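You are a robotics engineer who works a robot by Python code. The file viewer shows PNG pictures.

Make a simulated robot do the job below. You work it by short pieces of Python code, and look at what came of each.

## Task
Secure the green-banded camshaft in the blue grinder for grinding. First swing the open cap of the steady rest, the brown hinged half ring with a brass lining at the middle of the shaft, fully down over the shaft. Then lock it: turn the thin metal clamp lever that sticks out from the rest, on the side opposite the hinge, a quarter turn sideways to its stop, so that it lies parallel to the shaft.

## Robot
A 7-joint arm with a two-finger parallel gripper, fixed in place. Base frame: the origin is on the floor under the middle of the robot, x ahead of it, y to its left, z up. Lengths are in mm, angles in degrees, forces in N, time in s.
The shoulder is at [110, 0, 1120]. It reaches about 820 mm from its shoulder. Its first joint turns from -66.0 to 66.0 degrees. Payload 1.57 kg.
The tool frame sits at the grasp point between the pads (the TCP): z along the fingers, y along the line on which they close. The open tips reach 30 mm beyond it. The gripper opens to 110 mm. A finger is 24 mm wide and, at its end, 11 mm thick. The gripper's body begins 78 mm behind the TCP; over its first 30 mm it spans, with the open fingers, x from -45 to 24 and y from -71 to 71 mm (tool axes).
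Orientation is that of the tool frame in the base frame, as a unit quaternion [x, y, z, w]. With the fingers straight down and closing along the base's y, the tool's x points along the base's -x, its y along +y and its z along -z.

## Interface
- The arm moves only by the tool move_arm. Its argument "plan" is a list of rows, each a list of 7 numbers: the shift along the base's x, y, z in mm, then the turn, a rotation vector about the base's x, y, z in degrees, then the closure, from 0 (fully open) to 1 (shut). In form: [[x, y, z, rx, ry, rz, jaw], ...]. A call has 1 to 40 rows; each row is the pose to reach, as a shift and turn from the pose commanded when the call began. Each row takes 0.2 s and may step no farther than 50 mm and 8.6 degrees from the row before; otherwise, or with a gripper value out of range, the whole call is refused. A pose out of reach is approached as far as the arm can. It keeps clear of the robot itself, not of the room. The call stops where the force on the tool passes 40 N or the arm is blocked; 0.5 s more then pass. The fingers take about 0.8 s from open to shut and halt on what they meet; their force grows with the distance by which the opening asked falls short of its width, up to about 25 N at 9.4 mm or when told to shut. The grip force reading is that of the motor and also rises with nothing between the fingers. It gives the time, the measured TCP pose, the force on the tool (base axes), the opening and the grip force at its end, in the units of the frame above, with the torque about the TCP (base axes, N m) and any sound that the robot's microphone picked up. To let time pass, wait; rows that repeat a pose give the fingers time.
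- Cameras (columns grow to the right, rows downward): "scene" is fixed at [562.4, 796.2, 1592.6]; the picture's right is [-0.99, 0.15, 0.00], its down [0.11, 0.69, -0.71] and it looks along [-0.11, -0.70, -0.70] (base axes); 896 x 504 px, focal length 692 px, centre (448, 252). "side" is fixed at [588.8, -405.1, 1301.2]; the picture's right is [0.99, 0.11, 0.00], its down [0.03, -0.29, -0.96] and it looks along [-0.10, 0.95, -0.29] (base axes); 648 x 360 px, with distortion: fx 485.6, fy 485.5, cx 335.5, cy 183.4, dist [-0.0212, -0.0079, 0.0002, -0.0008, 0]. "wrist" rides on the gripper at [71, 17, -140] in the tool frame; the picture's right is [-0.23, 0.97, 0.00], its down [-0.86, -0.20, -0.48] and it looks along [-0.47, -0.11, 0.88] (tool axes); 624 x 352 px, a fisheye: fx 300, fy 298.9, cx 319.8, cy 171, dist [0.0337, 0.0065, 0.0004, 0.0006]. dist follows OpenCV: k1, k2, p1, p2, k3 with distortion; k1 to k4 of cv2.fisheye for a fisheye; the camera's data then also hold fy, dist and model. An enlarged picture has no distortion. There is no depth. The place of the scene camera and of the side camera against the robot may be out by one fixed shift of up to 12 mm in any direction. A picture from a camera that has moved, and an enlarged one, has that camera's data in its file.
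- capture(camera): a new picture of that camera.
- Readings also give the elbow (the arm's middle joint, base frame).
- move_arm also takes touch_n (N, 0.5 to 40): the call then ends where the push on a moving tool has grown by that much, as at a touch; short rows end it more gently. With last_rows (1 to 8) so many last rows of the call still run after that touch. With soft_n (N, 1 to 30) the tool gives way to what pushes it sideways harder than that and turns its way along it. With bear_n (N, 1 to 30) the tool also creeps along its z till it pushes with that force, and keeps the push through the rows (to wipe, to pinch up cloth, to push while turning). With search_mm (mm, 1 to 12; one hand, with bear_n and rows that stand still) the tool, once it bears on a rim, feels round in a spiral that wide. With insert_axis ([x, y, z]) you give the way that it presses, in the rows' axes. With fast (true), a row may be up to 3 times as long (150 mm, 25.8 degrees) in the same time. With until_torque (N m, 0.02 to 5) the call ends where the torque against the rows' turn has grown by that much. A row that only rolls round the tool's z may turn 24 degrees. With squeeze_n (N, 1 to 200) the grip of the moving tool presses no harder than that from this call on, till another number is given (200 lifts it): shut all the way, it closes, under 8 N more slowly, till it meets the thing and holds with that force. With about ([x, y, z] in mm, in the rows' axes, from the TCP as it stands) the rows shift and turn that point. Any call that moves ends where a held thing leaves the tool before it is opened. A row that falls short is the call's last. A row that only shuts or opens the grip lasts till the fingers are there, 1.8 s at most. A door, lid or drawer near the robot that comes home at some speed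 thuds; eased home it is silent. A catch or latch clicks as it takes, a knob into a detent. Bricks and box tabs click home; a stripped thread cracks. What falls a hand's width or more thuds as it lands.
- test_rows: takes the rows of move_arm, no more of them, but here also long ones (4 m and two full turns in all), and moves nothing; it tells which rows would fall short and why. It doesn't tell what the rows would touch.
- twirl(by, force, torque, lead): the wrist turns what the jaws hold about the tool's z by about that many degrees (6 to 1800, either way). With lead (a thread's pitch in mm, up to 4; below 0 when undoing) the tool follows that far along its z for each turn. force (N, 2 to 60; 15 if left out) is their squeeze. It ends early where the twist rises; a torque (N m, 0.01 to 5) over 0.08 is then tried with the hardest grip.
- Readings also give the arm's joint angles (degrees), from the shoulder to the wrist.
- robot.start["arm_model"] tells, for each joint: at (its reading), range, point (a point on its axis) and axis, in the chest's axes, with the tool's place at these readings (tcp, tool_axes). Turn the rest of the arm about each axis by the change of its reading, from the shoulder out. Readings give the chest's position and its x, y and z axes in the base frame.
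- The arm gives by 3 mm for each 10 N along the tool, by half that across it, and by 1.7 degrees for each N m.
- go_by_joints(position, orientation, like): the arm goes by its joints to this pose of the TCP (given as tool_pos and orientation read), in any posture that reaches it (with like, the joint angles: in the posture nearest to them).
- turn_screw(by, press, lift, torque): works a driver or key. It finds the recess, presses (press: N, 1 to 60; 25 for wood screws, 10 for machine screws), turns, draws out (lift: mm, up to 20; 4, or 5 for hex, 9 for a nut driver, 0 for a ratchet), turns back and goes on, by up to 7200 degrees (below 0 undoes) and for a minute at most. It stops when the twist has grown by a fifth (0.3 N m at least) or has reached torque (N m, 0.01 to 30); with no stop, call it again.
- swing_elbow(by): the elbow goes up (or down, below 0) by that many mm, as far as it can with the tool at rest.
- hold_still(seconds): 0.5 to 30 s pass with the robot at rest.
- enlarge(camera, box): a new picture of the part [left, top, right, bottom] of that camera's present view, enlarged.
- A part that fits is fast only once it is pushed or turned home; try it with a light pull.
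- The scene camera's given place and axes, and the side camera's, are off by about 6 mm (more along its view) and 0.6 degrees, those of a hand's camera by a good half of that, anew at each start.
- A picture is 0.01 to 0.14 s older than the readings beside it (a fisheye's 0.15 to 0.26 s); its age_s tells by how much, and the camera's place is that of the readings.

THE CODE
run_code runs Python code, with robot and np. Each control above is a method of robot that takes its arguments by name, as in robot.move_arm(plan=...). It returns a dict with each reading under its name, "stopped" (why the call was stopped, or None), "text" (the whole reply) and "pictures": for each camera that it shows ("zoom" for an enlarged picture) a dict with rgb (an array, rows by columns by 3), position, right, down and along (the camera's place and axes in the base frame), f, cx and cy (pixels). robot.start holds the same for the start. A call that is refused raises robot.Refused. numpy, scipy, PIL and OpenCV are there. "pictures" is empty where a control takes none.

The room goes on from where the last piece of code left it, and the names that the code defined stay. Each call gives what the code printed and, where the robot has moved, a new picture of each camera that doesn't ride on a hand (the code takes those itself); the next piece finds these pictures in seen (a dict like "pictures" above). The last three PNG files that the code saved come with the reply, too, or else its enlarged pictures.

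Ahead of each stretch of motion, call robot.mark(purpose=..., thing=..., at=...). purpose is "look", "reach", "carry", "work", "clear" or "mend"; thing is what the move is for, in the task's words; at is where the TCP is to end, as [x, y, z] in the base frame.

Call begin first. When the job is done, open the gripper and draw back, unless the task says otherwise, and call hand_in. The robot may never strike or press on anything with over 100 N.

Request:
begin()

```text
The code runs in /workdir/runs/start0.
clock: 0.0
tool_pos: [262.2, 328.4, 1208.9]
orientation: [-0.001, 1.0, 0.0, 0.0]
force: [0.1, -0.4, -0.1]
ft_torque: [0.01, -0.02, 0.0]
width: 110.0
grasp_force: 0.1
joint angles: [-50.8, 15.6, 29.8, 80.9, -7.7, 85.5, 80.3]
elbow: [174.0, 92.2, 1437.8]
chest position: [110.4, 0.8, 1120.0]
chest axes: [[1.0, -0.0002, 0.0], [0.0002, 1.0, 0.0], [0.0, 0.0, 1.0]]
at 0 s; pictures: scene, side
```

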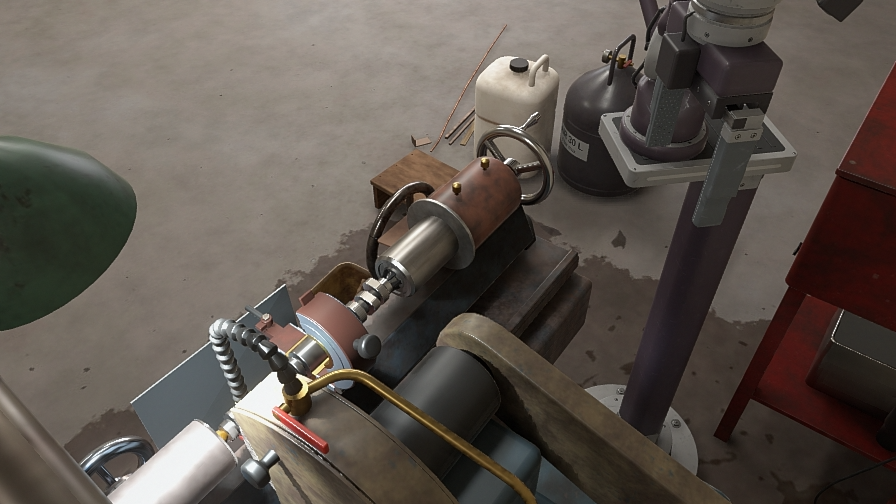

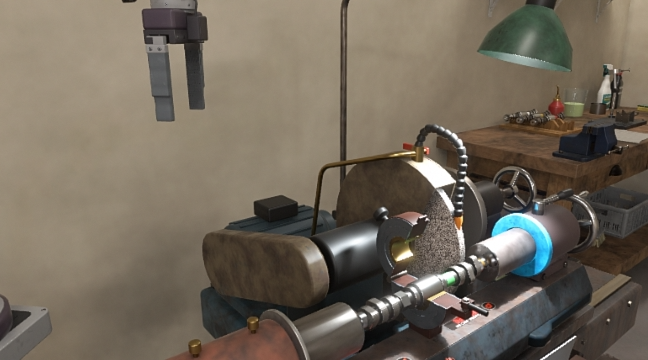

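```python
from PIL import Image
import numpy as np
print(robot.start.keys())
print(robot.start['arm_model'])
def save(p,name): Image.fromarray(p['rgb']).save(name)
z1=robot.enlarge(camera='side',box=[360,190,510,340]); 
z2=robot.enlarge(camera='scene',box=[235,270,405,410])
w0=robot.capture(camera='wrist')
for z,n in((z1,'a'),(z2,'b')):
    p=z['pictures']['zoom']; print({k:(v if k!='rgb' else v.shape) for k,v in p.items()}); save(p,n+'.png')
p=w0['pictures']['wrist'];print({k:(v if k!='rgb' else v.shape) for k,v in p.items()}); save(p,'c.png')
for k,p in robot.start['pictures'].items():print(k,{k:(v if k!='rgb' else v.shape) for k,v in p.items()})
```

```text
dict_keys(['stopped', 'text', 'clock', 'tool_pos', 'orientation', 'force', 'ft_torque', 'width', 'grasp_force', 'joint angles', 'elbow', 'chest position', 'chest axes', 'pictures', 'arm_model'])
{'at': [-50.83, 15.57, 29.83, 80.95, -7.69, 85.51, 80.34], 'range': [[-64.0, 64.0], [-84.0, 118.0], [-147.0, 147.0], [2.0, 147.0], [-164.0, 164.0], [-115.0, 115.0], [-172.0, 172.0]], 'point': [[0.0, 0.0, -114.0], [0.0, 0.0, 0.0], [17.1, 21.0, 97.2], [60.9, 95.9, 317.8], [77.8, 174.0, 338.3], [151.2, 329.0, 325.3], [151.2, 329.0, 261.3]], 'axis': [[0.0, 0.0, -1.0], [-0.7752, 0.6317, 0.0], [0.1696, 0.2081, 0.9633], [-0.9752, 0.1766, 0.1335], [0.1672, 0.9828, -0.0785], [-0.9858, 0.1677, 0.0], [-0.0001, -0.0003, -1.0]], 'slides': [False, False, False, False, False, False, False], 'tcp': [151.2, 328.9, 88.3], 'tool_axes': [[-1.0, 0.0, 0.0001], [0.0, 1.0, -0.0003], [-0.0001, -0.0003, -1.0]]}
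{'position': array([ 588.8, -405.1, 1301.2]), 'right': array([0.9941, 0.1086, 0.    ]), 'down': array([ 0.0313, -0.2861, -0.9577]), 'along': array([-0.104 ,  0.952 , -0.2879]), 'f': 1155.7, 'cx': 85.8, 'cy': -15.7, 'age_s': 0.108, 'rgb': (359, 648, 3)}
{'position': array([ 562.4,  796.2, 1592.6]), 'right': array([-0.9887,  0.15  ,  0.    ]), 'down': array([ 0.1052,  0.6934, -0.7129]), 'along': array([-0.107 , -0.7048, -0.7013]), 'f': 2492.5, 'cx': 908.8, 'cy': -64.8, 'age_s': 0.13, 'rgb': (504, 896, 3)}
{'position': array([ 190.7,  347.7, 1349.2]), 'right': array([ 2.279e-01,  9.737e-01, -6.000e-04]), 'down': array([ 0.8554, -0.1999,  0.4779]), 'along': array([ 0.4652, -0.1093, -0.8784]), 'f': 300.0, 'cx': 319.8, 'cy': 171.0, 'fy': 298.9, 'dist': array([0.0337, 0.0065, 0.0004, 0.0006]), 'model': 'fisheye', 'age_s': 0.158, 'rgb': (352, 624, 3)}
scene {'position': array([ 562.4,  796.2, 1592.6]), 'right': array([-0.9887,  0.15  ,  0.    ]), 'down': array([ 0.1052,  0.6934, -0.7129]), 'along': array([-0.107 , -0.7048, -0.7013]), 'f': 692.4, 'cx': 448.0, 'cy': 252.0, 'age_s': 0.13, 'rgb': (504, 896, 3)}
wrist {'position': array([ 190.7,  347.7, 1349.2]), 'right': array([ 2.279e-01,  9.737e-01, -6.000e-04]), 'down': array([ 0.8554, -0.1999,  0.4779]), 'along': array([ 0.4652, -0.1093, -0.8784]), 'f': 300.0, 'cx': 319.8, 'cy': 171.0, 'fy': 298.9, 'dist': array([0.0337, 0.0065, 0.0004, 0.0006]), 'model': 'fisheye', 'age_s': 0.158, 'rgb': (352, 624, 3)}
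side {'position': array([ 588.8, -405.1, 1301.2]), 'right': array([0.9941, 0.1086, 0.    ]), 'down': array([ 0.0313, -0.2861, -0.9577]), 'along': array([-0.104 ,  0.952 , -0.2879]), 'f': 485.6, 'cx': 335.5, 'cy': 183.4, 'fy': 485.5, 'dist': array([-0.0212, -0.0079,  0.0002, -0.0008,  0.    ]), 'model': 'radial', 'age_s': 0.108, 'rgb': (360, 648, 3)}
at 0 s; pictures: a.png, b.png, c.png
```

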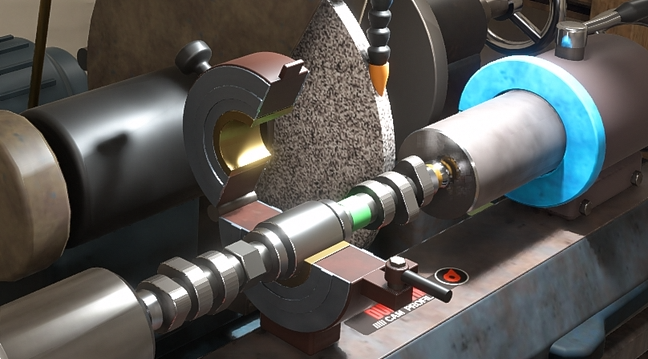

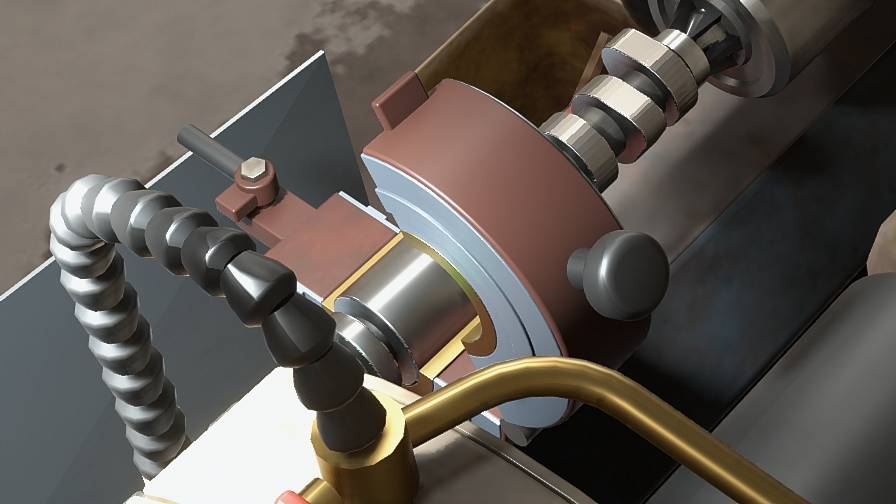

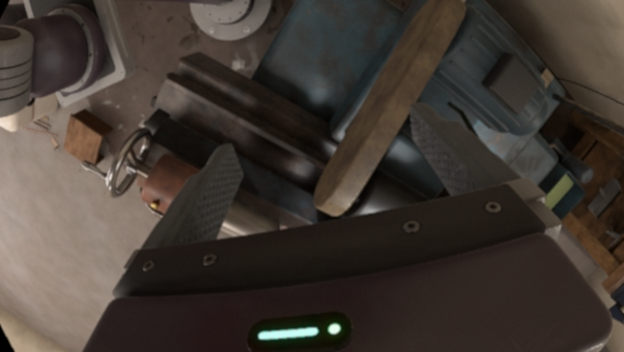

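```python
Z={}
def zoom(cam,box,name,up=1):
    p=robot.enlarge(camera=cam,box=box)['pictures']['zoom']; Z[name]=p
    im=Image.fromarray(p['rgb'])
    if up!=1: im=im.resize((im.width*up,im.height*up),Image.LANCZOS)
    im.save(name+'.png'); print(name,p['rgb'].shape,p['f'],p['cx'],p['cy']); return p
Z['a']=z1['pictures']['zoom'];Z['b']=z2['pictures']['zoom']
zoom('side',[355,200,463,260],'s1',2)
zoom('side',[388,268,496,328],'s2',2)
zoom('side',[350,235,458,295],'s3',2)
```

```text
s1 (359, 648, 3) 2898.4 -115.7 -99.4
s2 (359, 648, 3) 2878.1 -310.4 -502.0
s3 (359, 648, 3) 2890.3 -85.1 -307.1
at 0 s; pictures: s1.png, s2.png, s3.png
```

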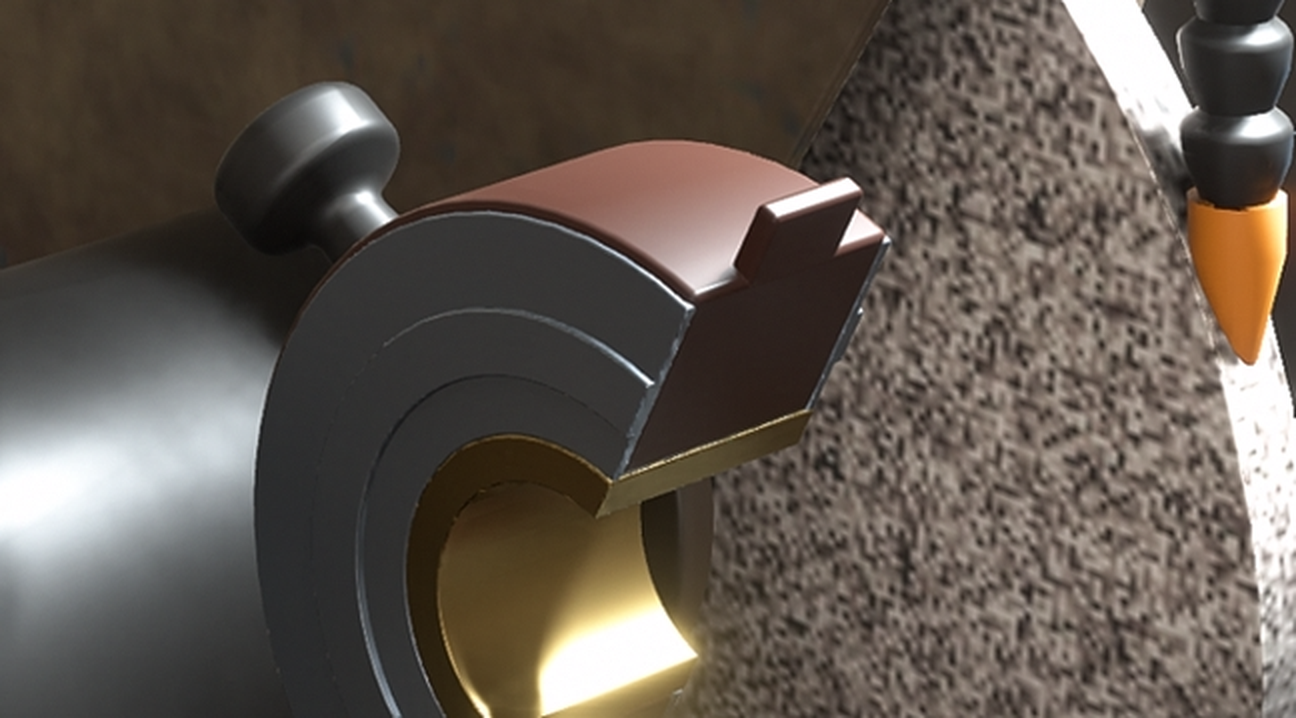

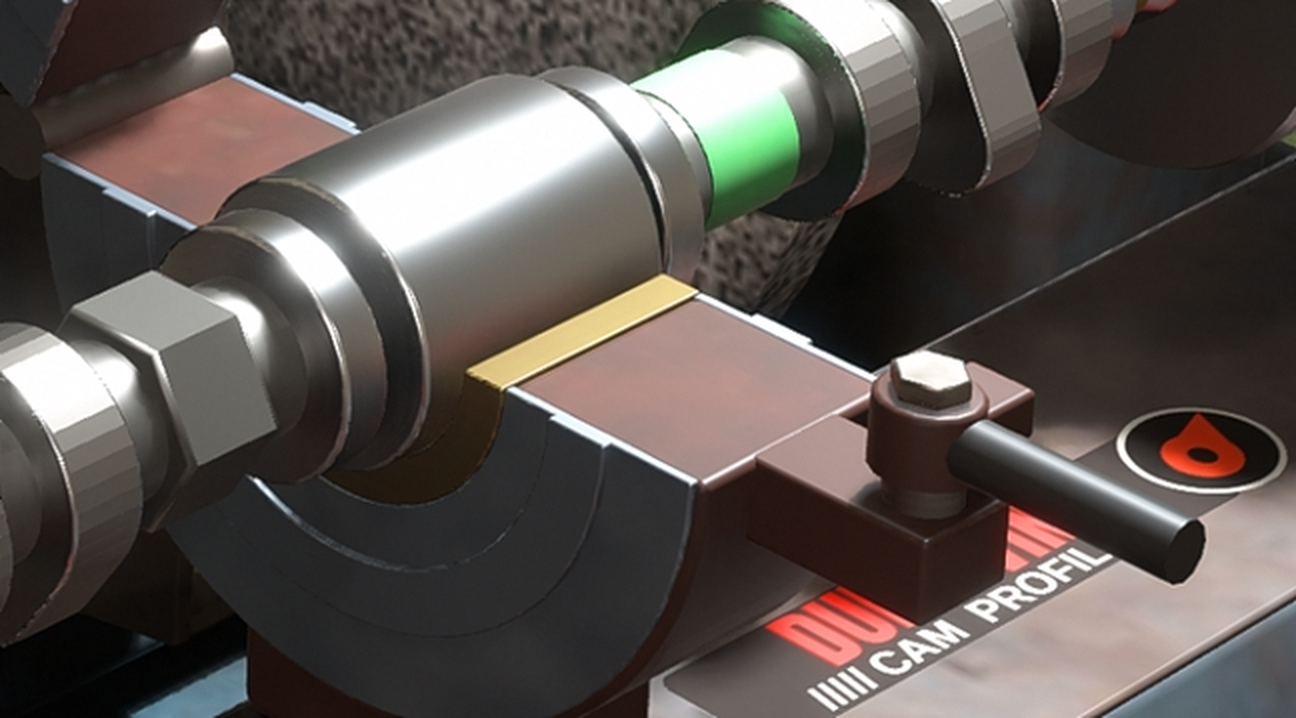

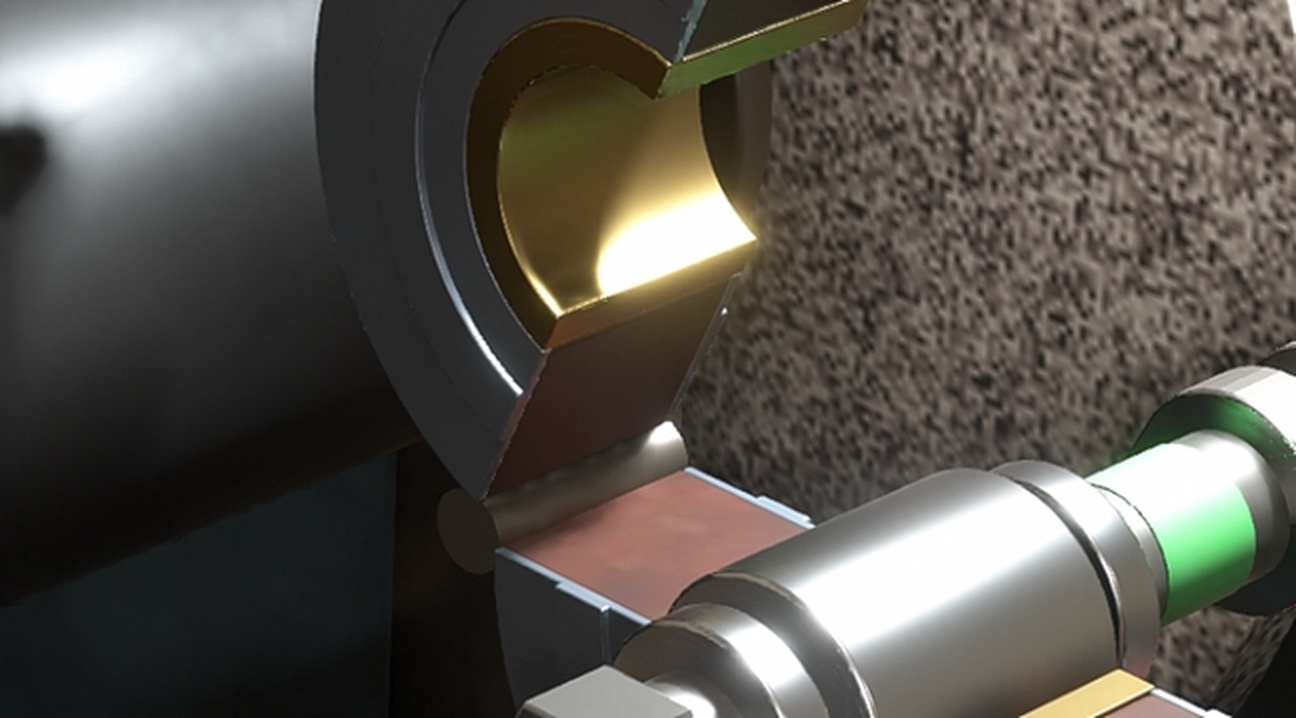

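```python
zoom('scene',[230,280,380,364],'c1',1)
zoom('scene',[270,315,420,399],'c2',1)
zoom('scene',[100,200,520,500],'c3',1)
```

```text
c1 (504, 896, 3) 4135.7 1302.2 -166.1
c2 (504, 896, 3) 4135.7 1063.3 -375.2
c3 (504, 896, 3) 1163.2 679.8 87.4
at 0 s; pictures: c1.png, c2.png, c3.png
```

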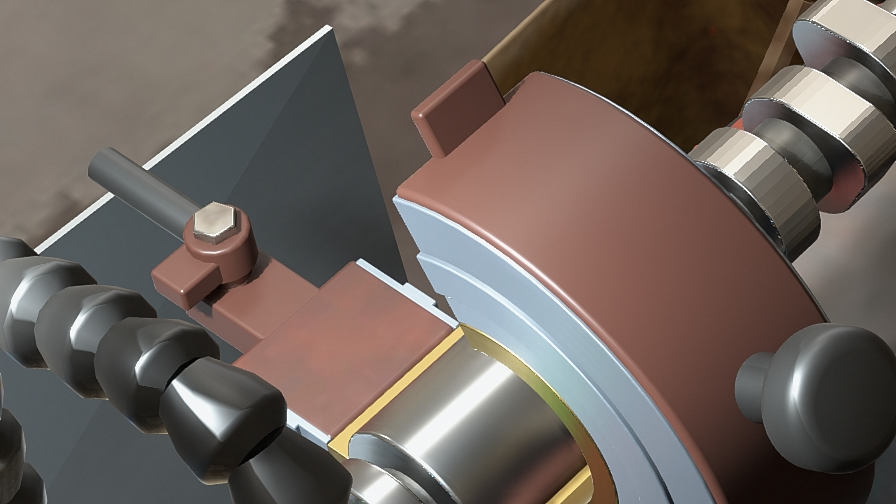

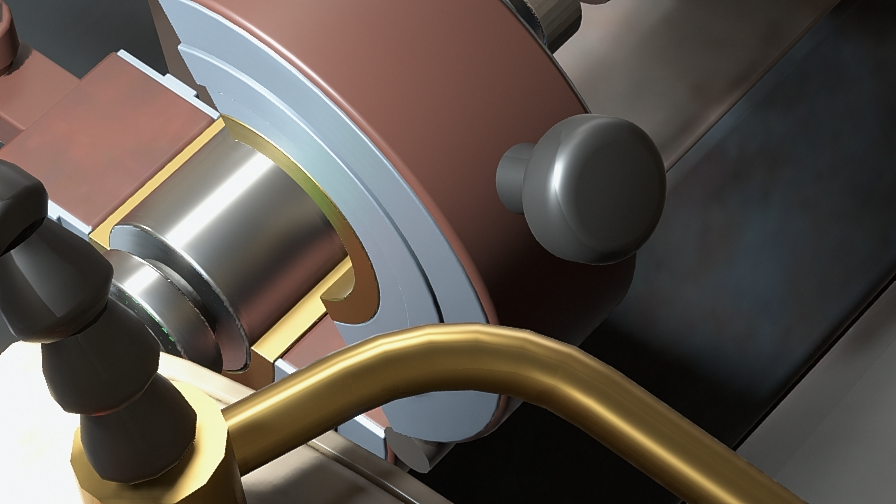

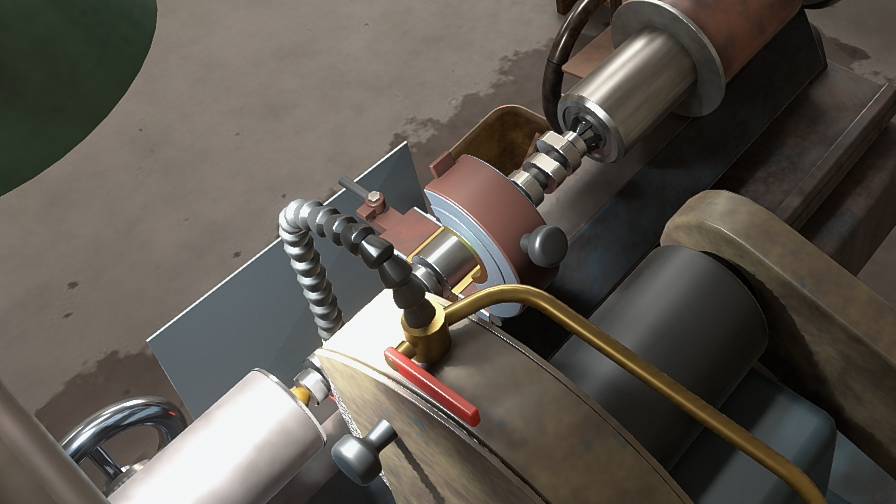

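```python
def ray(p,u,v):
    d=np.array(p['along'])+np.array(p['right'])*(u-p['cx'])/p['f']+np.array(p['down'])*(v-p['cy'])/p['f']
    return np.array(p['position'],float),d/np.linalg.norm(d)
def R_(n,u,v):
    if n[0]=='s': u,v=u/2,v/2
    return ray(Z[n],u,v)
def tri(*rs):
    A=np.zeros((3,3));b=np.zeros(3)
    for o,d in rs:
        M=np.eye(3)-np.outer(d,d);A+=M;b+=M@o
    x=np.linalg.solve(A,b)
    return x,[np.round((np.eye(3)-np.outer(d,d))@(x-o),1) for o,d in rs]
def proj(p,X):
    d=np.array(X)-p['position'];z=d@p['along']
    return np.array([p['cx']+p['f']*(d@p['right'])/z,p['cy']+p['f']*(d@p['down'])/z])
C={'bolt':(('s2',930,370),('c1',215,219)),
'tip':(('s2',1187,551),('c1',100,163)),
'lowNearFront':(('s2',697,482),('c1',359,261)),
'brassNear':(('s2',503,388),('c1',459,325)),
'brassFar':(('s2',697,292),('c1',328,444)),
'knob':(('s1',307,168),('c2',594,189)),
'capFar':(('s1',889,240),('c1',394,198)),
'tabFar':(('s1',855,183),('c1',416,112)),
'tabNear':(('s1',768,210),('c1',480,61)),
'capbrassFar':(('s1',810,410),('c2',222,116)),
'capbrassFarLow':(('s3',757,238),('c2',321,298)),
'lowFarBack':(('s3',690,468),('c2',384,433)),
'noseTopOut':(('s2',1033,392),('c1',152,272)),
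}
P={}
for k,v in C.items():
    x,e=tri(*[R_(*a) for a in v]);P[k]=x;print(k,x.round(1),e[0])
```

```text
bolt [703.1 222.4 945.5] [-3.4  0.2 -0.9]
tip [728.9 196.8 938.3] [-3.3  0.2 -1. ]
lowNearFront [676.9 223.3 928.2] [-3.5  0.1 -0.7]
brassNear [655.9 243.6 928. ] [-2.9  0.1 -0.4]
brassFar [682.2 270.  928.1] [-3.2  0.1 -0.6]
knob [ 578.7  348.7 1022.9] [-2.4 -0.  -0. ]
capFar [ 652.9  300.4 1033.4] [-3.   0.1 -0.5]
tabFar [ 647.4  290.7 1044.6] [-3.   0.1 -0.5]
tabNear [ 636.   280.2 1044.5] [-3.   0.1 -0.4]
capbrassFar [ 644.9  308.7 1006.3] [-2.9  0.1 -0.4]
capbrassFarLow [632.8 320.7 965. ] [-3.1  0.  -0.4]
lowFarBack [625.6 326.  927.5] [-3.   0.  -0.3]
noseTopOut [716.7 229.2 939.3] [-3.4  0.2 -0.9]
at 0 s; pictures: none, as the robot has not moved
```

```python
zoom('side',[120,70,228,130],'s4',2)
zoom('scene',[650,150,800,234],'c4',1)
zoom('side',[190,110,630,360],'s5',2)
```

```text
s4 (359, 648, 3) 2878.1 1284.4 676.0
c4 (504, 896, 3) 4135.7 -1206.6 610.4
s5 (359, 648, 3) 688.6 215.6 105.3
at 0 s; pictures: s4.png, c4.png, s5.png
```

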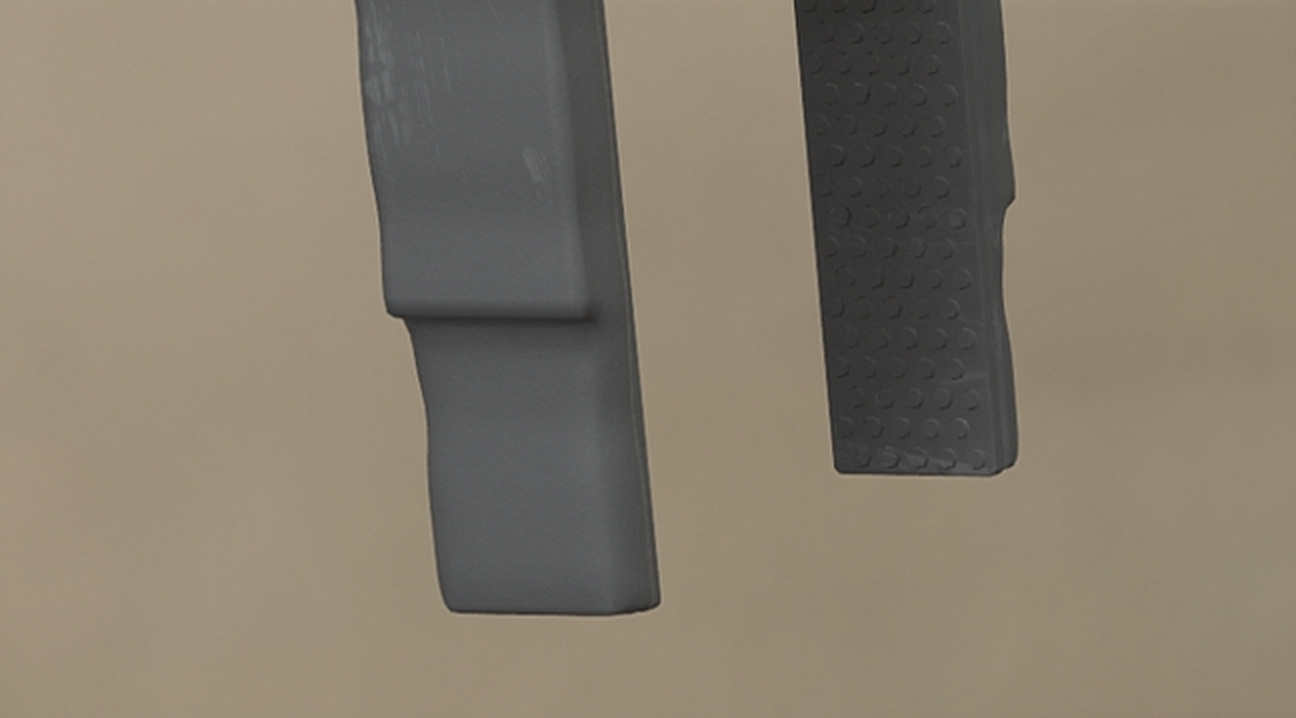

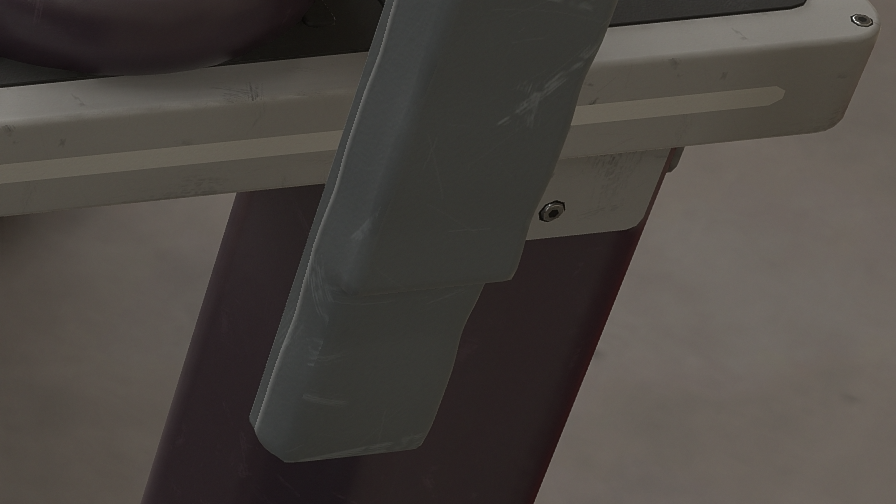

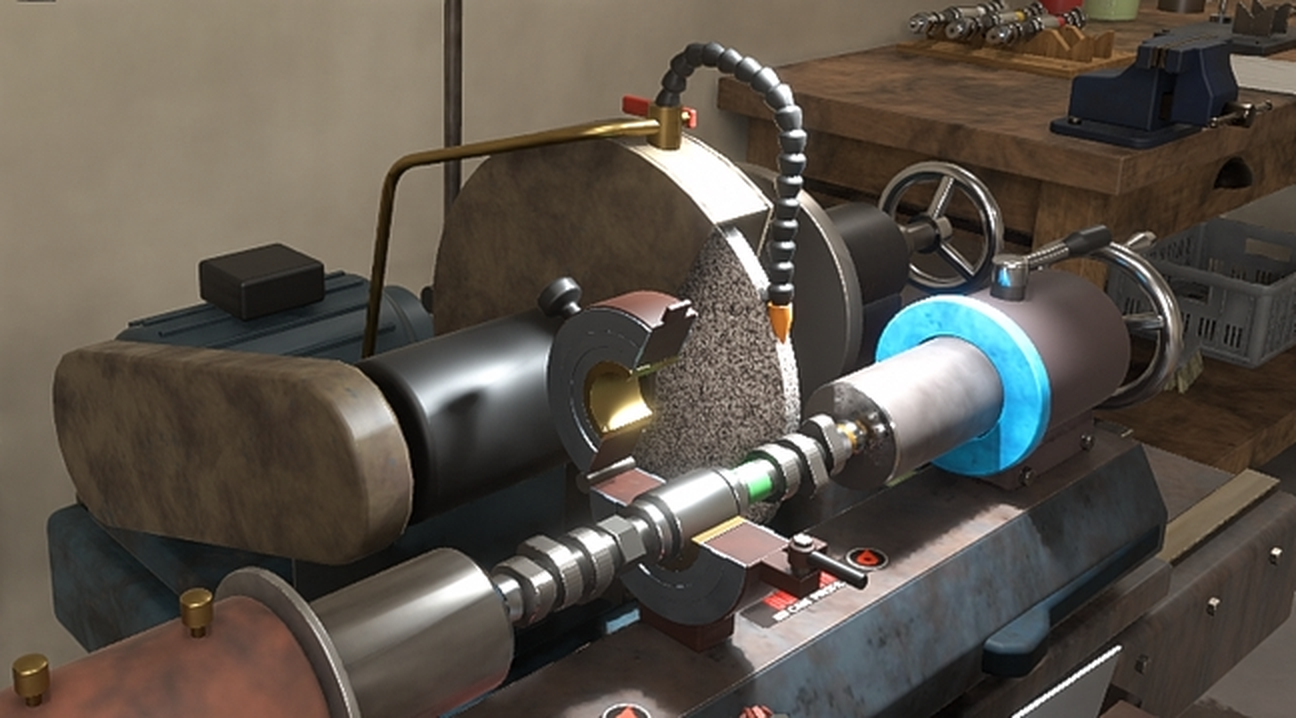

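```python
from scipy.spatial.transform import Rotation as Rot
tp=np.array(robot.start['tool_pos']);Rt=Rot.from_quat(robot.start['orientation'])
for nm,loc in {'far in +x':(-12,55,30),'far in -x':(12,55,30),'near in +x':(-12,-55,30),'near out -x':(12,-66,30),'far out -x':(12,66,30),'far out +x':(-12,66,30)}.items():
    X=tp+Rt.apply(loc);print(nm,X.round(1),(2*proj(Z['s4'],X)).round(),proj(Z['c4'],X).round())
print(tri(R_('s4',1000,475),R_('c4',250,422)))
Z['S']=robot.start['pictures']['scene']
C2={'cup1':(('s5',196,594),('S',456,185)),'cup2':(('s5',31,661),('S',485,160)),
'valve':(('s5',666,108),('c3',423,315)),'hosetop':(('s5',710,55),('c3',358,238)),'hosefront':(('s5',790,120),('c3',296,215)),
'pipebend':(('s5',400,165),('c3',520,293)),'guardcorner':(('s5',1119,647),('c3',147,341)),
'headcone':(('s5',510,600),('c3',583,138)),'tailcone':(('s5',850,435),('c3',300,395))}
for k,v in C2.items():
    x,e=tri(*[R_(*a) for a in v]);P[k]=x;print(k,x.round(1),e[0])
d=P['tailcone']-P['headcone'];print(np.degrees(np.arctan2(d[1],d[0])))
d=P['tip']-(P['knob']);print(np.degrees(np.arctan2(d[1],d[0])))
d=P['brassFar']-(P['lowFarBack']);print(np.degrees(np.arctan2(d[1],d[0])))
d=np.array([651.1,274.5,928])-P['cup2'];print(np.degrees(np.arctan2(d[1],d[0])))
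psi=np.radians(44.8);A=np.array([np.cos(psi),np.sin(psi),0]);N=np.array([np.sin(psi),-np.cos(psi),0]);U=np.array([0,0,1.])
O=np.array([651.1,274.5,928]);F=np.array([N,A,U])
for k,x in P.items():print(k,(F@(x-O)).round(1))
```

```text
far in +x [ 274.1  383.4 1178.9] [971. 520.] [302. 464.]
far in -x [ 250.1  383.4 1178.9] [809. 517.] [455. 448.]
near in +x [ 274.3  273.4 1178.9] [642. 652.] [32. 23.]
near out -x [ 250.3  262.4 1178.9] [416. 663.] [144. -28.]
far out -x [ 250.1  394.4 1178.9] [839. 506.] [487. 498.]
far out +x [ 274.1  394.4 1178.9] [999. 509.] [332. 515.]
(array([ 281.22781032,  379.18274775, 1185.33780075]), [array([ 0.6,  0.2, -0.6]), array([-0.6, -0.2,  0.6])])
cup1 [441.4  67.7 994.3] [-0.6 -0.1  0.2]
cup2 [391.9  18.2 993.9] [-1.  -0.1  0.4]
valve [ 640.5  452.6 1113.5] [-2.9  0.1 -0.5]
hosetop [ 664.6  430.7 1151.4] [-2.   0.1 -0.5]
hosefront [ 705.9  385.3 1122. ] [-3.8  0.3 -1.4]
pipebend [ 536.2  415.8 1081.9] [55.6  6.9 -1.8]
guardcorner [879.9 266.4 865.8] [-3.8  0.4 -1.9]
headcone [553.8 176.3 931.3] [-9.6 -0.2  0.4]
tailcone [750.4 371.  932.1] [-6.6  0.4 -2.1]
44.74381255577481
-45.33239684673627
-44.66623521138551
44.68396650930917
bolt [73.7  0.2 17.5]
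tip [110.    0.4  10.3]
lowNearFront [ 54.5 -17.8   0.2]
brassNear [ 25.3 -18.4   0. ]
brassFar [25.1 18.9  0.1]
knob [-103.7    0.9   94.9]
capFar [-17.1  19.5 105.4]
tabFar [-14.2   8.8 116.6]
tabNear [-14.7  -6.7 116.5]
capbrassFar [-28.6  19.7  78.3]
capbrassFarLow [-45.7  19.5  37. ]
lowFarBack [-54.6  18.2  -0.5]
noseTopOut [78.4 14.6 11.3]
cup1 [  -1.1 -294.5   66.3]
cup2 [  -0.7 -364.5   65.9]
valve [-133.8  118.   185.5]
hosetop [-101.3  119.7  223.4]
hosefront [-40. 117. 194.]
pipebend [-181.3   18.   153.9]
guardcorner [167.  156.7 -62.2]
headcone [   1.2 -138.3    3.3]
tailcone [  1.4 138.5   4.1]
at 0 s; pictures: none, as the robot has not moved
```

```python
import cv2
e0=np.array([-3.0,0.1,-0.5])
def cor(n):
    p=dict(Z[n]);p['position']=np.array(p['position'])+(e0 if n[0]=='s' else -e0);return p
def onplane(n,u,v,ax,val):
    if n[0]=='s':u,v=u/2,v/2
    o,d=ray(cor(n),u,v);o=F@(o-O);d=F@d
    return o+d*(val-o[ax])/d[ax]
print('hinge',onplane('s3',466,530,1,-18),onplane('c2',408,450,1,18))
print('knob',onplane('s1',307,168,1,0),onplane('c2',594,189,1,0),'stem base',onplane('c2',523,178,1,0),'stem',onplane('s1',362,238,1,0))
print('cap near',onplane('s1',693,305,1,-18.5),onplane('s3',484,497,1,-18.5),onplane('s3',560,315,1,-18.5),onplane('s3',657,97,1,-18.5))
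def W(q):return O+np.array(q)@F
def circ(c,k,r):
    k=np.array(k,float);u=np.cross(k,[0.3,1,0.2]);u/=np.linalg.norm(u);v=np.cross(k,u)
    return [np.array(c)+r*(u*np.cos(t)+v*np.sin(t)) for t in np.linspace(0,2*np.pi,40)]
def overlay(n,curves,out):
    s=2 if n[0]=='s' else 1
    im=np.array(Image.fromarray(Z[n]['rgb']).resize((Z[n]['rgb'].shape[1]*s,Z[n]['rgb'].shape[0]*s),Image.LANCZOS))
    for c in curves:
        pts=np.array([s*proj(cor(n),W(q)) for q in c]).round().astype(np.int32)
        cv2.polylines(im,[pts],False,(0,255,0),1)
    Image.fromarray(im).save(out)
ka=np.radians(137);k=np.array([np.cos(ka),0,np.sin(ka)]);kc=np.array([-103.7,0.6,94.9])
cur=[circ(kc+k*5,k,12.5),circ(kc-k*5,k,12.5),circ(kc-k*20,k,6),circ([-57.5,-18,0],[0,1,0],6),circ([-57.5,18,0],[0,1,0],6)]
overlay('s1',cur,'o1.png');overlay('c2',cur,'o2.png');overlay('s3',cur,'o3.png')
```

```text
hinge [-61.64935029 -18.          -1.22249661] [-60.60030747  18.          -0.79841891]
knob [-103.64080806    0.           94.69255324] [-101.74988758    0.           92.94341624] stem base [-84.00803216   0.          82.41775613] stem [-92.53587518   0.          87.7406949 ]
cap near [-15.75099573 -18.5        106.41330145] [-58.00563326 -18.5          5.38551882] [-45.36111889 -18.5         37.06254373] [-29.96471506 -18.5         73.42132348]
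at 0 s; pictures: o1.png, o2.png, o3.png
```

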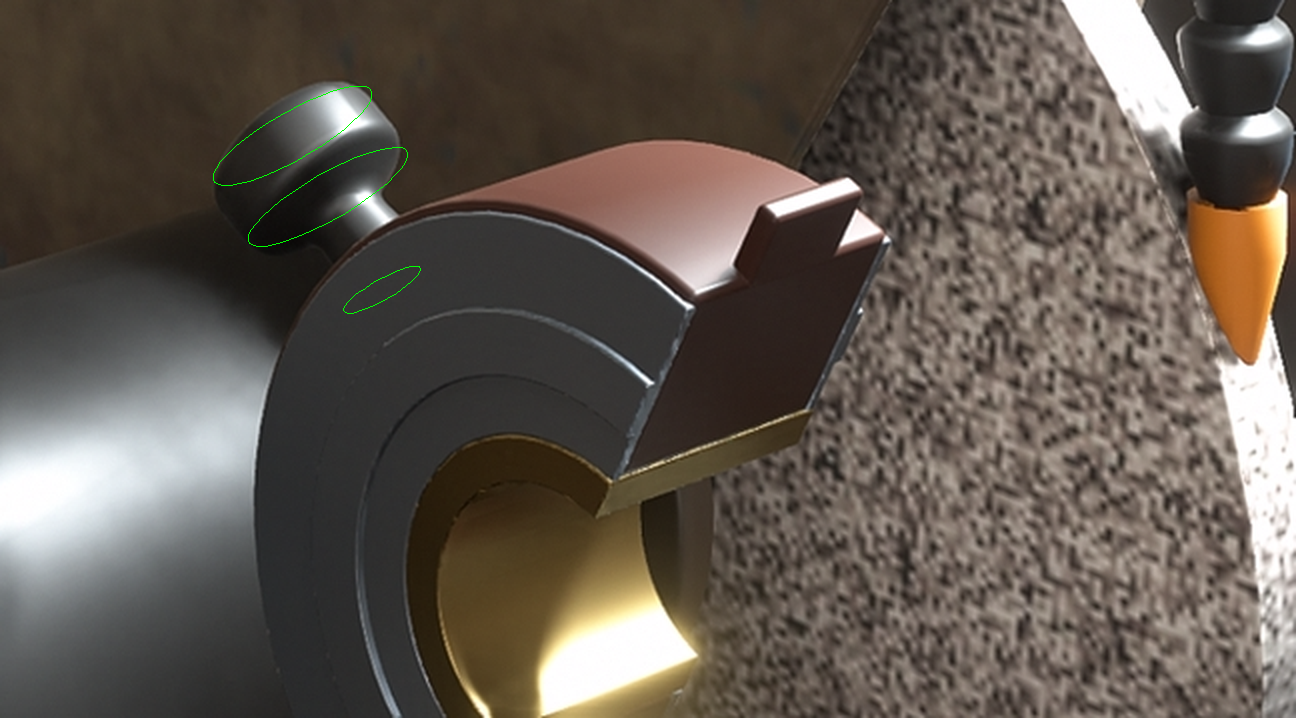

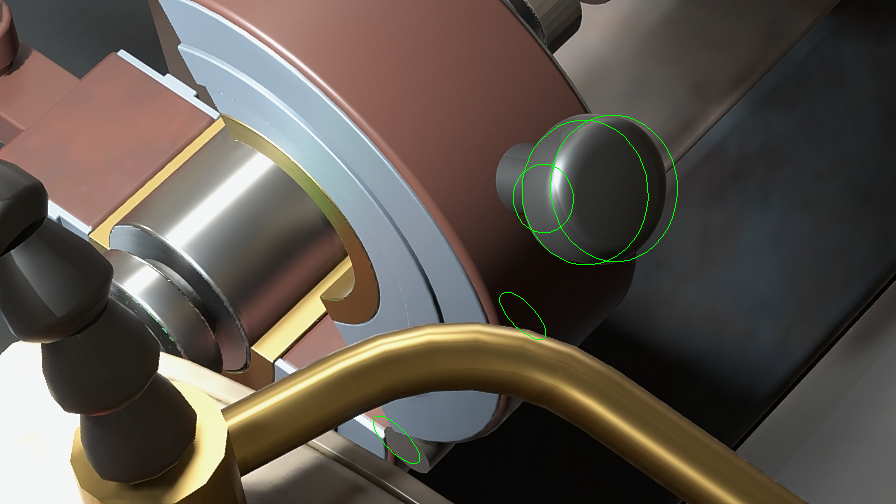

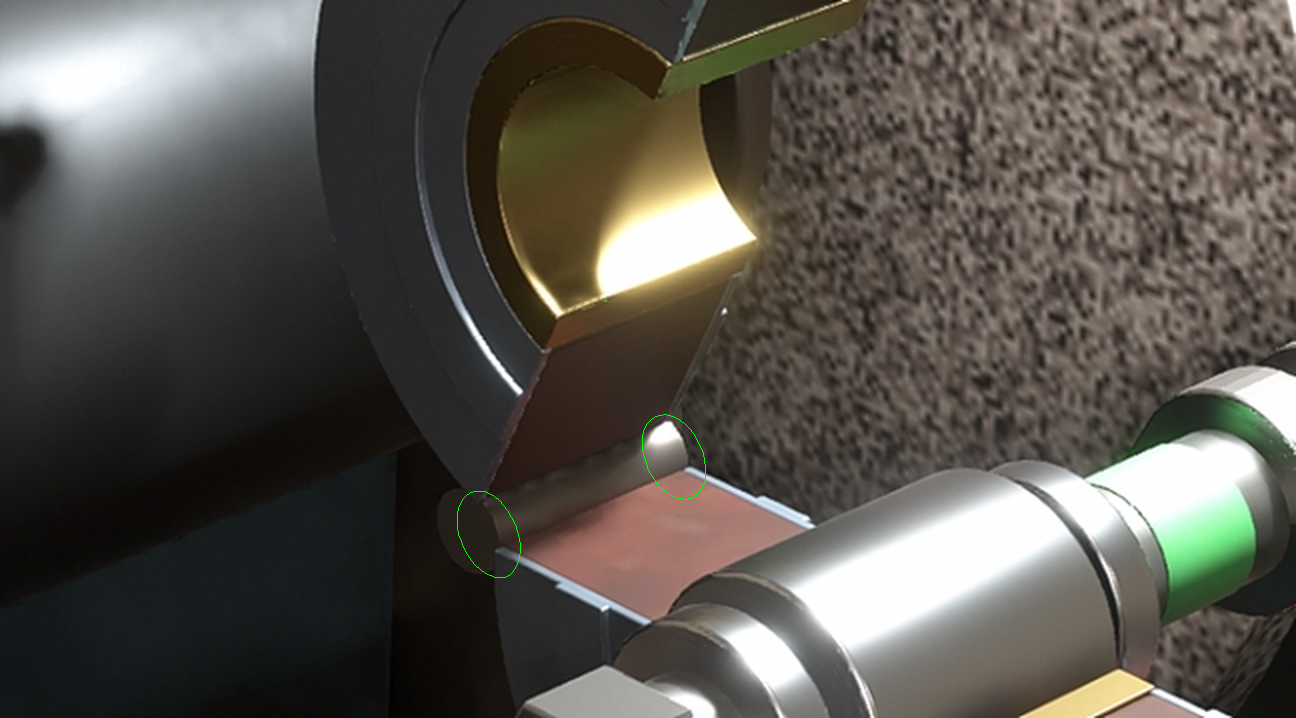

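```python
from scipy.optimize import least_squares
def line2(n,u,v):
    if n[0]=='s':u,v=u/2,v/2
    o,d=ray(cor(n),u,v);o=(F@(o-O))[[0,2]];d=(F@d)[[0,2]];d/=np.linalg.norm(d);return o,np.array([-d[1],d[0]])
Ls=[line2('s5',470,327),line2('s5',470,500),line2('c3',610,302),line2('c3',725,395)]
r=least_squares(lambda x:[abs((x[:2]-o)@m)-x[2] for o,m in Ls],[-200,0,55]);print('spindle',r.x,r.fun)
print('beltguard',onplane('s5',330,360,1,-125),onplane('c3',715,195,1,-140))
AM=robot.start['arm_model'];chest=np.array(robot.start['chest position'])
def fk(q):
    Rm=np.eye(3);t=np.zeros(3);pts=[]
    for i in range(7):
        p=np.array(AM['point'][i]);ax=np.array(AM['axis'][i]);pts.append(Rm@p+t+chest)
        r=Rot.from_rotvec(ax/np.linalg.norm(ax)*np.radians(q[i]-AM['at'][i])).as_matrix()
        t=Rm@(p-r@p)+t;Rm=Rm@r
    return Rm@np.array(AM['tcp'])+t+chest,Rot.from_matrix(Rm@np.array(AM['tool_axes']).T),pts
lo,hi=np.array(AM['range']).T
def ik(p,R,q0):
    def f(q):
        x,r,_=fk(q);return np.r_[x-p,200*(r*R.inv()).as_rotvec(),0.01*(q-q0)]
    s=least_squares(f,np.clip(q0,lo+.1,hi-.1),bounds=(lo,hi));return s.x,np.linalg.norm(s.fun[:6])
H=np.array([-60.5,0,0]);K0=np.array([-103.,0.3,94]);ka=np.radians(150);k0=np.array([np.cos(ka),0,np.sin(ka)])
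def gripR(m,phi):
    m,phi=np.radians([m,phi]);h=np.array([np.sin(phi)*np.cos(m),-np.cos(phi),np.sin(phi)*np.sin(m)])
    x=-(k0-(k0@h)*h);x/=np.linalg.norm(x);z=-h;y=np.cross(z,x)
    return Rot.from_matrix(F.T@np.array([x,y,z]).T)
print(np.linalg.det(F))
off=np.array([-5,3,-5.])
for m,phi in((135,60),(128,58),(122,55)):
    Rg=gripR(m,phi);pg=W(K0)+off-Rg.apply([0,0,19]);q=np.array(robot.start['joint angles'])
    print(m,phi,'turn',np.degrees((Rg*Rt.inv()).magnitude()))
    for c in((24,71,-78),(24,-71,-78),(-45,71,-78),(-45,-71,-78),(71,17,-140)):print('   ',(F@(pg+Rg.apply(c)-O-off)).round())
    for th in(0,22,45,68):
        r=Rot.from_rotvec(A*np.radians(th));p=W(H)+off+r.apply(pg-W(H)-off)
        q,e=ik(p,r*Rg,q);print(th,p.round(),q.round(),round(e,2),fk(q)[2][3].round())
```

```text
spindle [-168.8884606     2.21315956   49.50512425] [ 1.24233491  1.10952341 -1.24739764 -1.10446068]
beltguard [-156.39640822 -125.           71.27839857] [-130.38853084 -140.           28.58735385]
0.9999999999999998
135 60 turn 97.53336357950464
    [-179.  -96.   98.]
    [-115.  -37.  210.]
    [-224.  -43.   96.]
    [-159.   15.  209.]
    [-162. -140.  180.]
0 [ 559.  352. 1029.] [-46.  46.  14. 101. -93.  52.  44.] 0.0 [ 288.  193. 1333.]
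22 [ 589.  321. 1041.] [-28.  41.  23. 100. -80.  33.  30.] 0.0 [ 316.  120. 1359.]
45 [ 623.  288. 1036.] [ -1.  50.  52.  89. -59.  35.   1.] 0.01 [ 378.   26. 1324.]
68 [ 652.  259. 1013.] [ 11.  69.  73.  69. -44.  50. -22.] 0.0 [ 426.  -35. 1236.]
128 58 turn 102.33789657901353
    [-166. -104.  107.]
    [-106.  -31.  213.]
    [-217.  -57.  104.]
    [-156.   16.  210.]
    [-141. -141.  191.]
0 [ 560.  351. 1030.] [-41.  44.  17. 104. -96.  46.  38.] 0.01 [ 296.  170. 1345.]
22 [ 590.  320. 1042.] [-21.  40.  29. 101. -80.  28.  20.] 0.0 [ 326.   97. 1361.]
45 [ 624.  286. 1036.] [  5.  54.  60.  88. -58.  35. -10.] 0.01 [ 391.   -2. 1307.]
68 [ 652.  257. 1012.] [ 14.  74.  80.  68. -44.  52. -32.] 0.0 [ 431.  -52. 1211.]
122 55 turn 105.56700975320307
    [-155. -109.  110.]
    [-96. -30. 213.]
    [-211.  -68.  110.]
    [-152.   11.  212.]
    [-122. -143.  192.]
0 [ 560.  349. 1030.] [ -34.   42.   21.  107. -103.   41.   38.] 0.01 [ 306.  146. 1353.]
22 [ 591.  318. 1041.] [-15.  40.  32. 103. -85.  22.  19.] 0.01 [ 335.   74. 1361.]
45 [ 624.  285. 1035.] [ -18.   44.   -3.   90. -121.  -33.   65.] 0.01 [ 350.   78. 1345.]
68 [ 653.  256. 1010.] [  -6.   59.   -1.   71. -119.  -58.   72.] 0.0 [ 410.   34. 1272.]
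at 0 s; pictures: none, as the robot has not moved
```

```python
cmd_p=tp.copy();cmd_R=Rt;cmd_j=0.0
def rows_from(poses):
    return [[*map(float,p-cmd_p),*map(float,np.degrees((R*cmd_R.inv()).as_rotvec())),float(j)] for p,R,j in poses]
def seg(p0,R0,j0,p1,R1,j1,n,ease=True):
    rv=(R1*R0.inv()).as_rotvec();out=[]
    for i in range(1,n+1):
        s=i/n
        if ease:s=0.5*s+0.5*(3*s*s-2*s**3)
        out.append((p0+(p1-p0)*s,Rot.from_rotvec(rv*s)*R0,j0+(j1-j0)*s))
    return out
def go(poses,**kw):
    global cmd_p,cmd_R,cmd_j,last
    r=robot.move_arm(plan=rows_from(poses),**kw);last=r
    print(r['text'])
    if r['stopped']: cmd_p=np.array(r['tool_pos']);cmd_R=Rot.from_quat(r['orientation']);cmd_j=poses[-1][2]
    else: cmd_p,cmd_R,cmd_j=poses[-1]
    print('cmd',np.round(cmd_p,1),'rot err',np.degrees((Rot.from_quat(r['orientation'])*cmd_R.inv()).as_rotvec()).round(2))
    return r
Rg=gripR(133,61);pg=W(K0)+off-Rg.apply([0,0,19]);pre=pg-Rg.apply([0,0,50])
path=seg(cmd_p,cmd_R,0,pre,Rg,0.5,16)
t=robot.test_rows(plan=rows_from(path));print(t['text'])
```

```text
every row is in reach
at 0 s; pictures: scene, side
```

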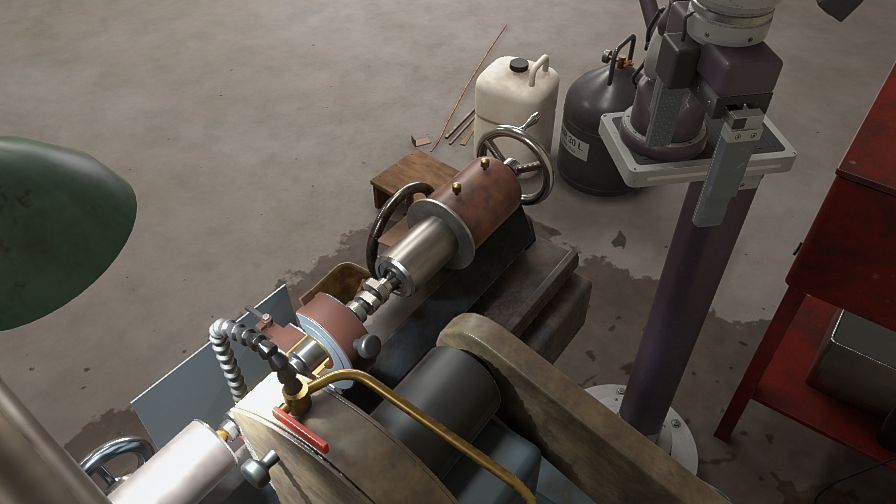

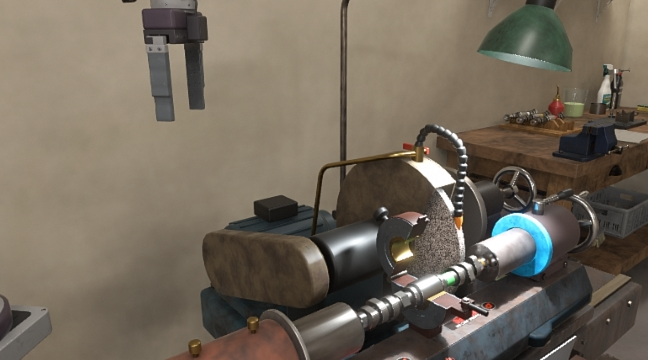

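```python
robot.mark(purpose='reach',thing='knob of the steady rest cap',at=[float(v) for v in pg])
r=go(path)
w1=robot.capture(camera='wrist')['pictures']['wrist'];Image.fromarray(w1['rgb']).resize((1248,704),Image.LANCZOS).save('w1.png')
zoom('side',[300,160,430,232],'s6',2)
zoom('scene',[335,295,485,379],'c6',1)
```

```text
clock: 4.2
tool_pos: [520.7, 355.6, 1061.1]
orientation: [-0.633, 0.648, -0.328, 0.269]
force: [0.6, -0.1, -0.1]
ft_torque: [0.04, 0.0, 0.0]
width: 54.3
grasp_force: 0.1
joint angles: [-47.4, 40.6, 18.3, 103.2, -85.5, 55.9, 36.1]
elbow: [264.8, 183.2, 1358.3]
joints allow a turn about the tool's z of: [140.0, -200.0]
chest position: [110.4, 0.8, 1120.0]
chest axes: [[1.0, 0.0, 0.0], [0.0, 1.0, 0.0], [0.0, 0.0, 1.0]]
cmd [ 521.   356.4 1061.1] rot err [-0.15  0.07 -0.09]
s6 (359, 648, 3) 2417.1 176.8 116.9
c6 (504, 896, 3) 4135.7 675.0 -255.7
at 4 s; pictures: scene, side, w1.png, s6.png, c6.png
```

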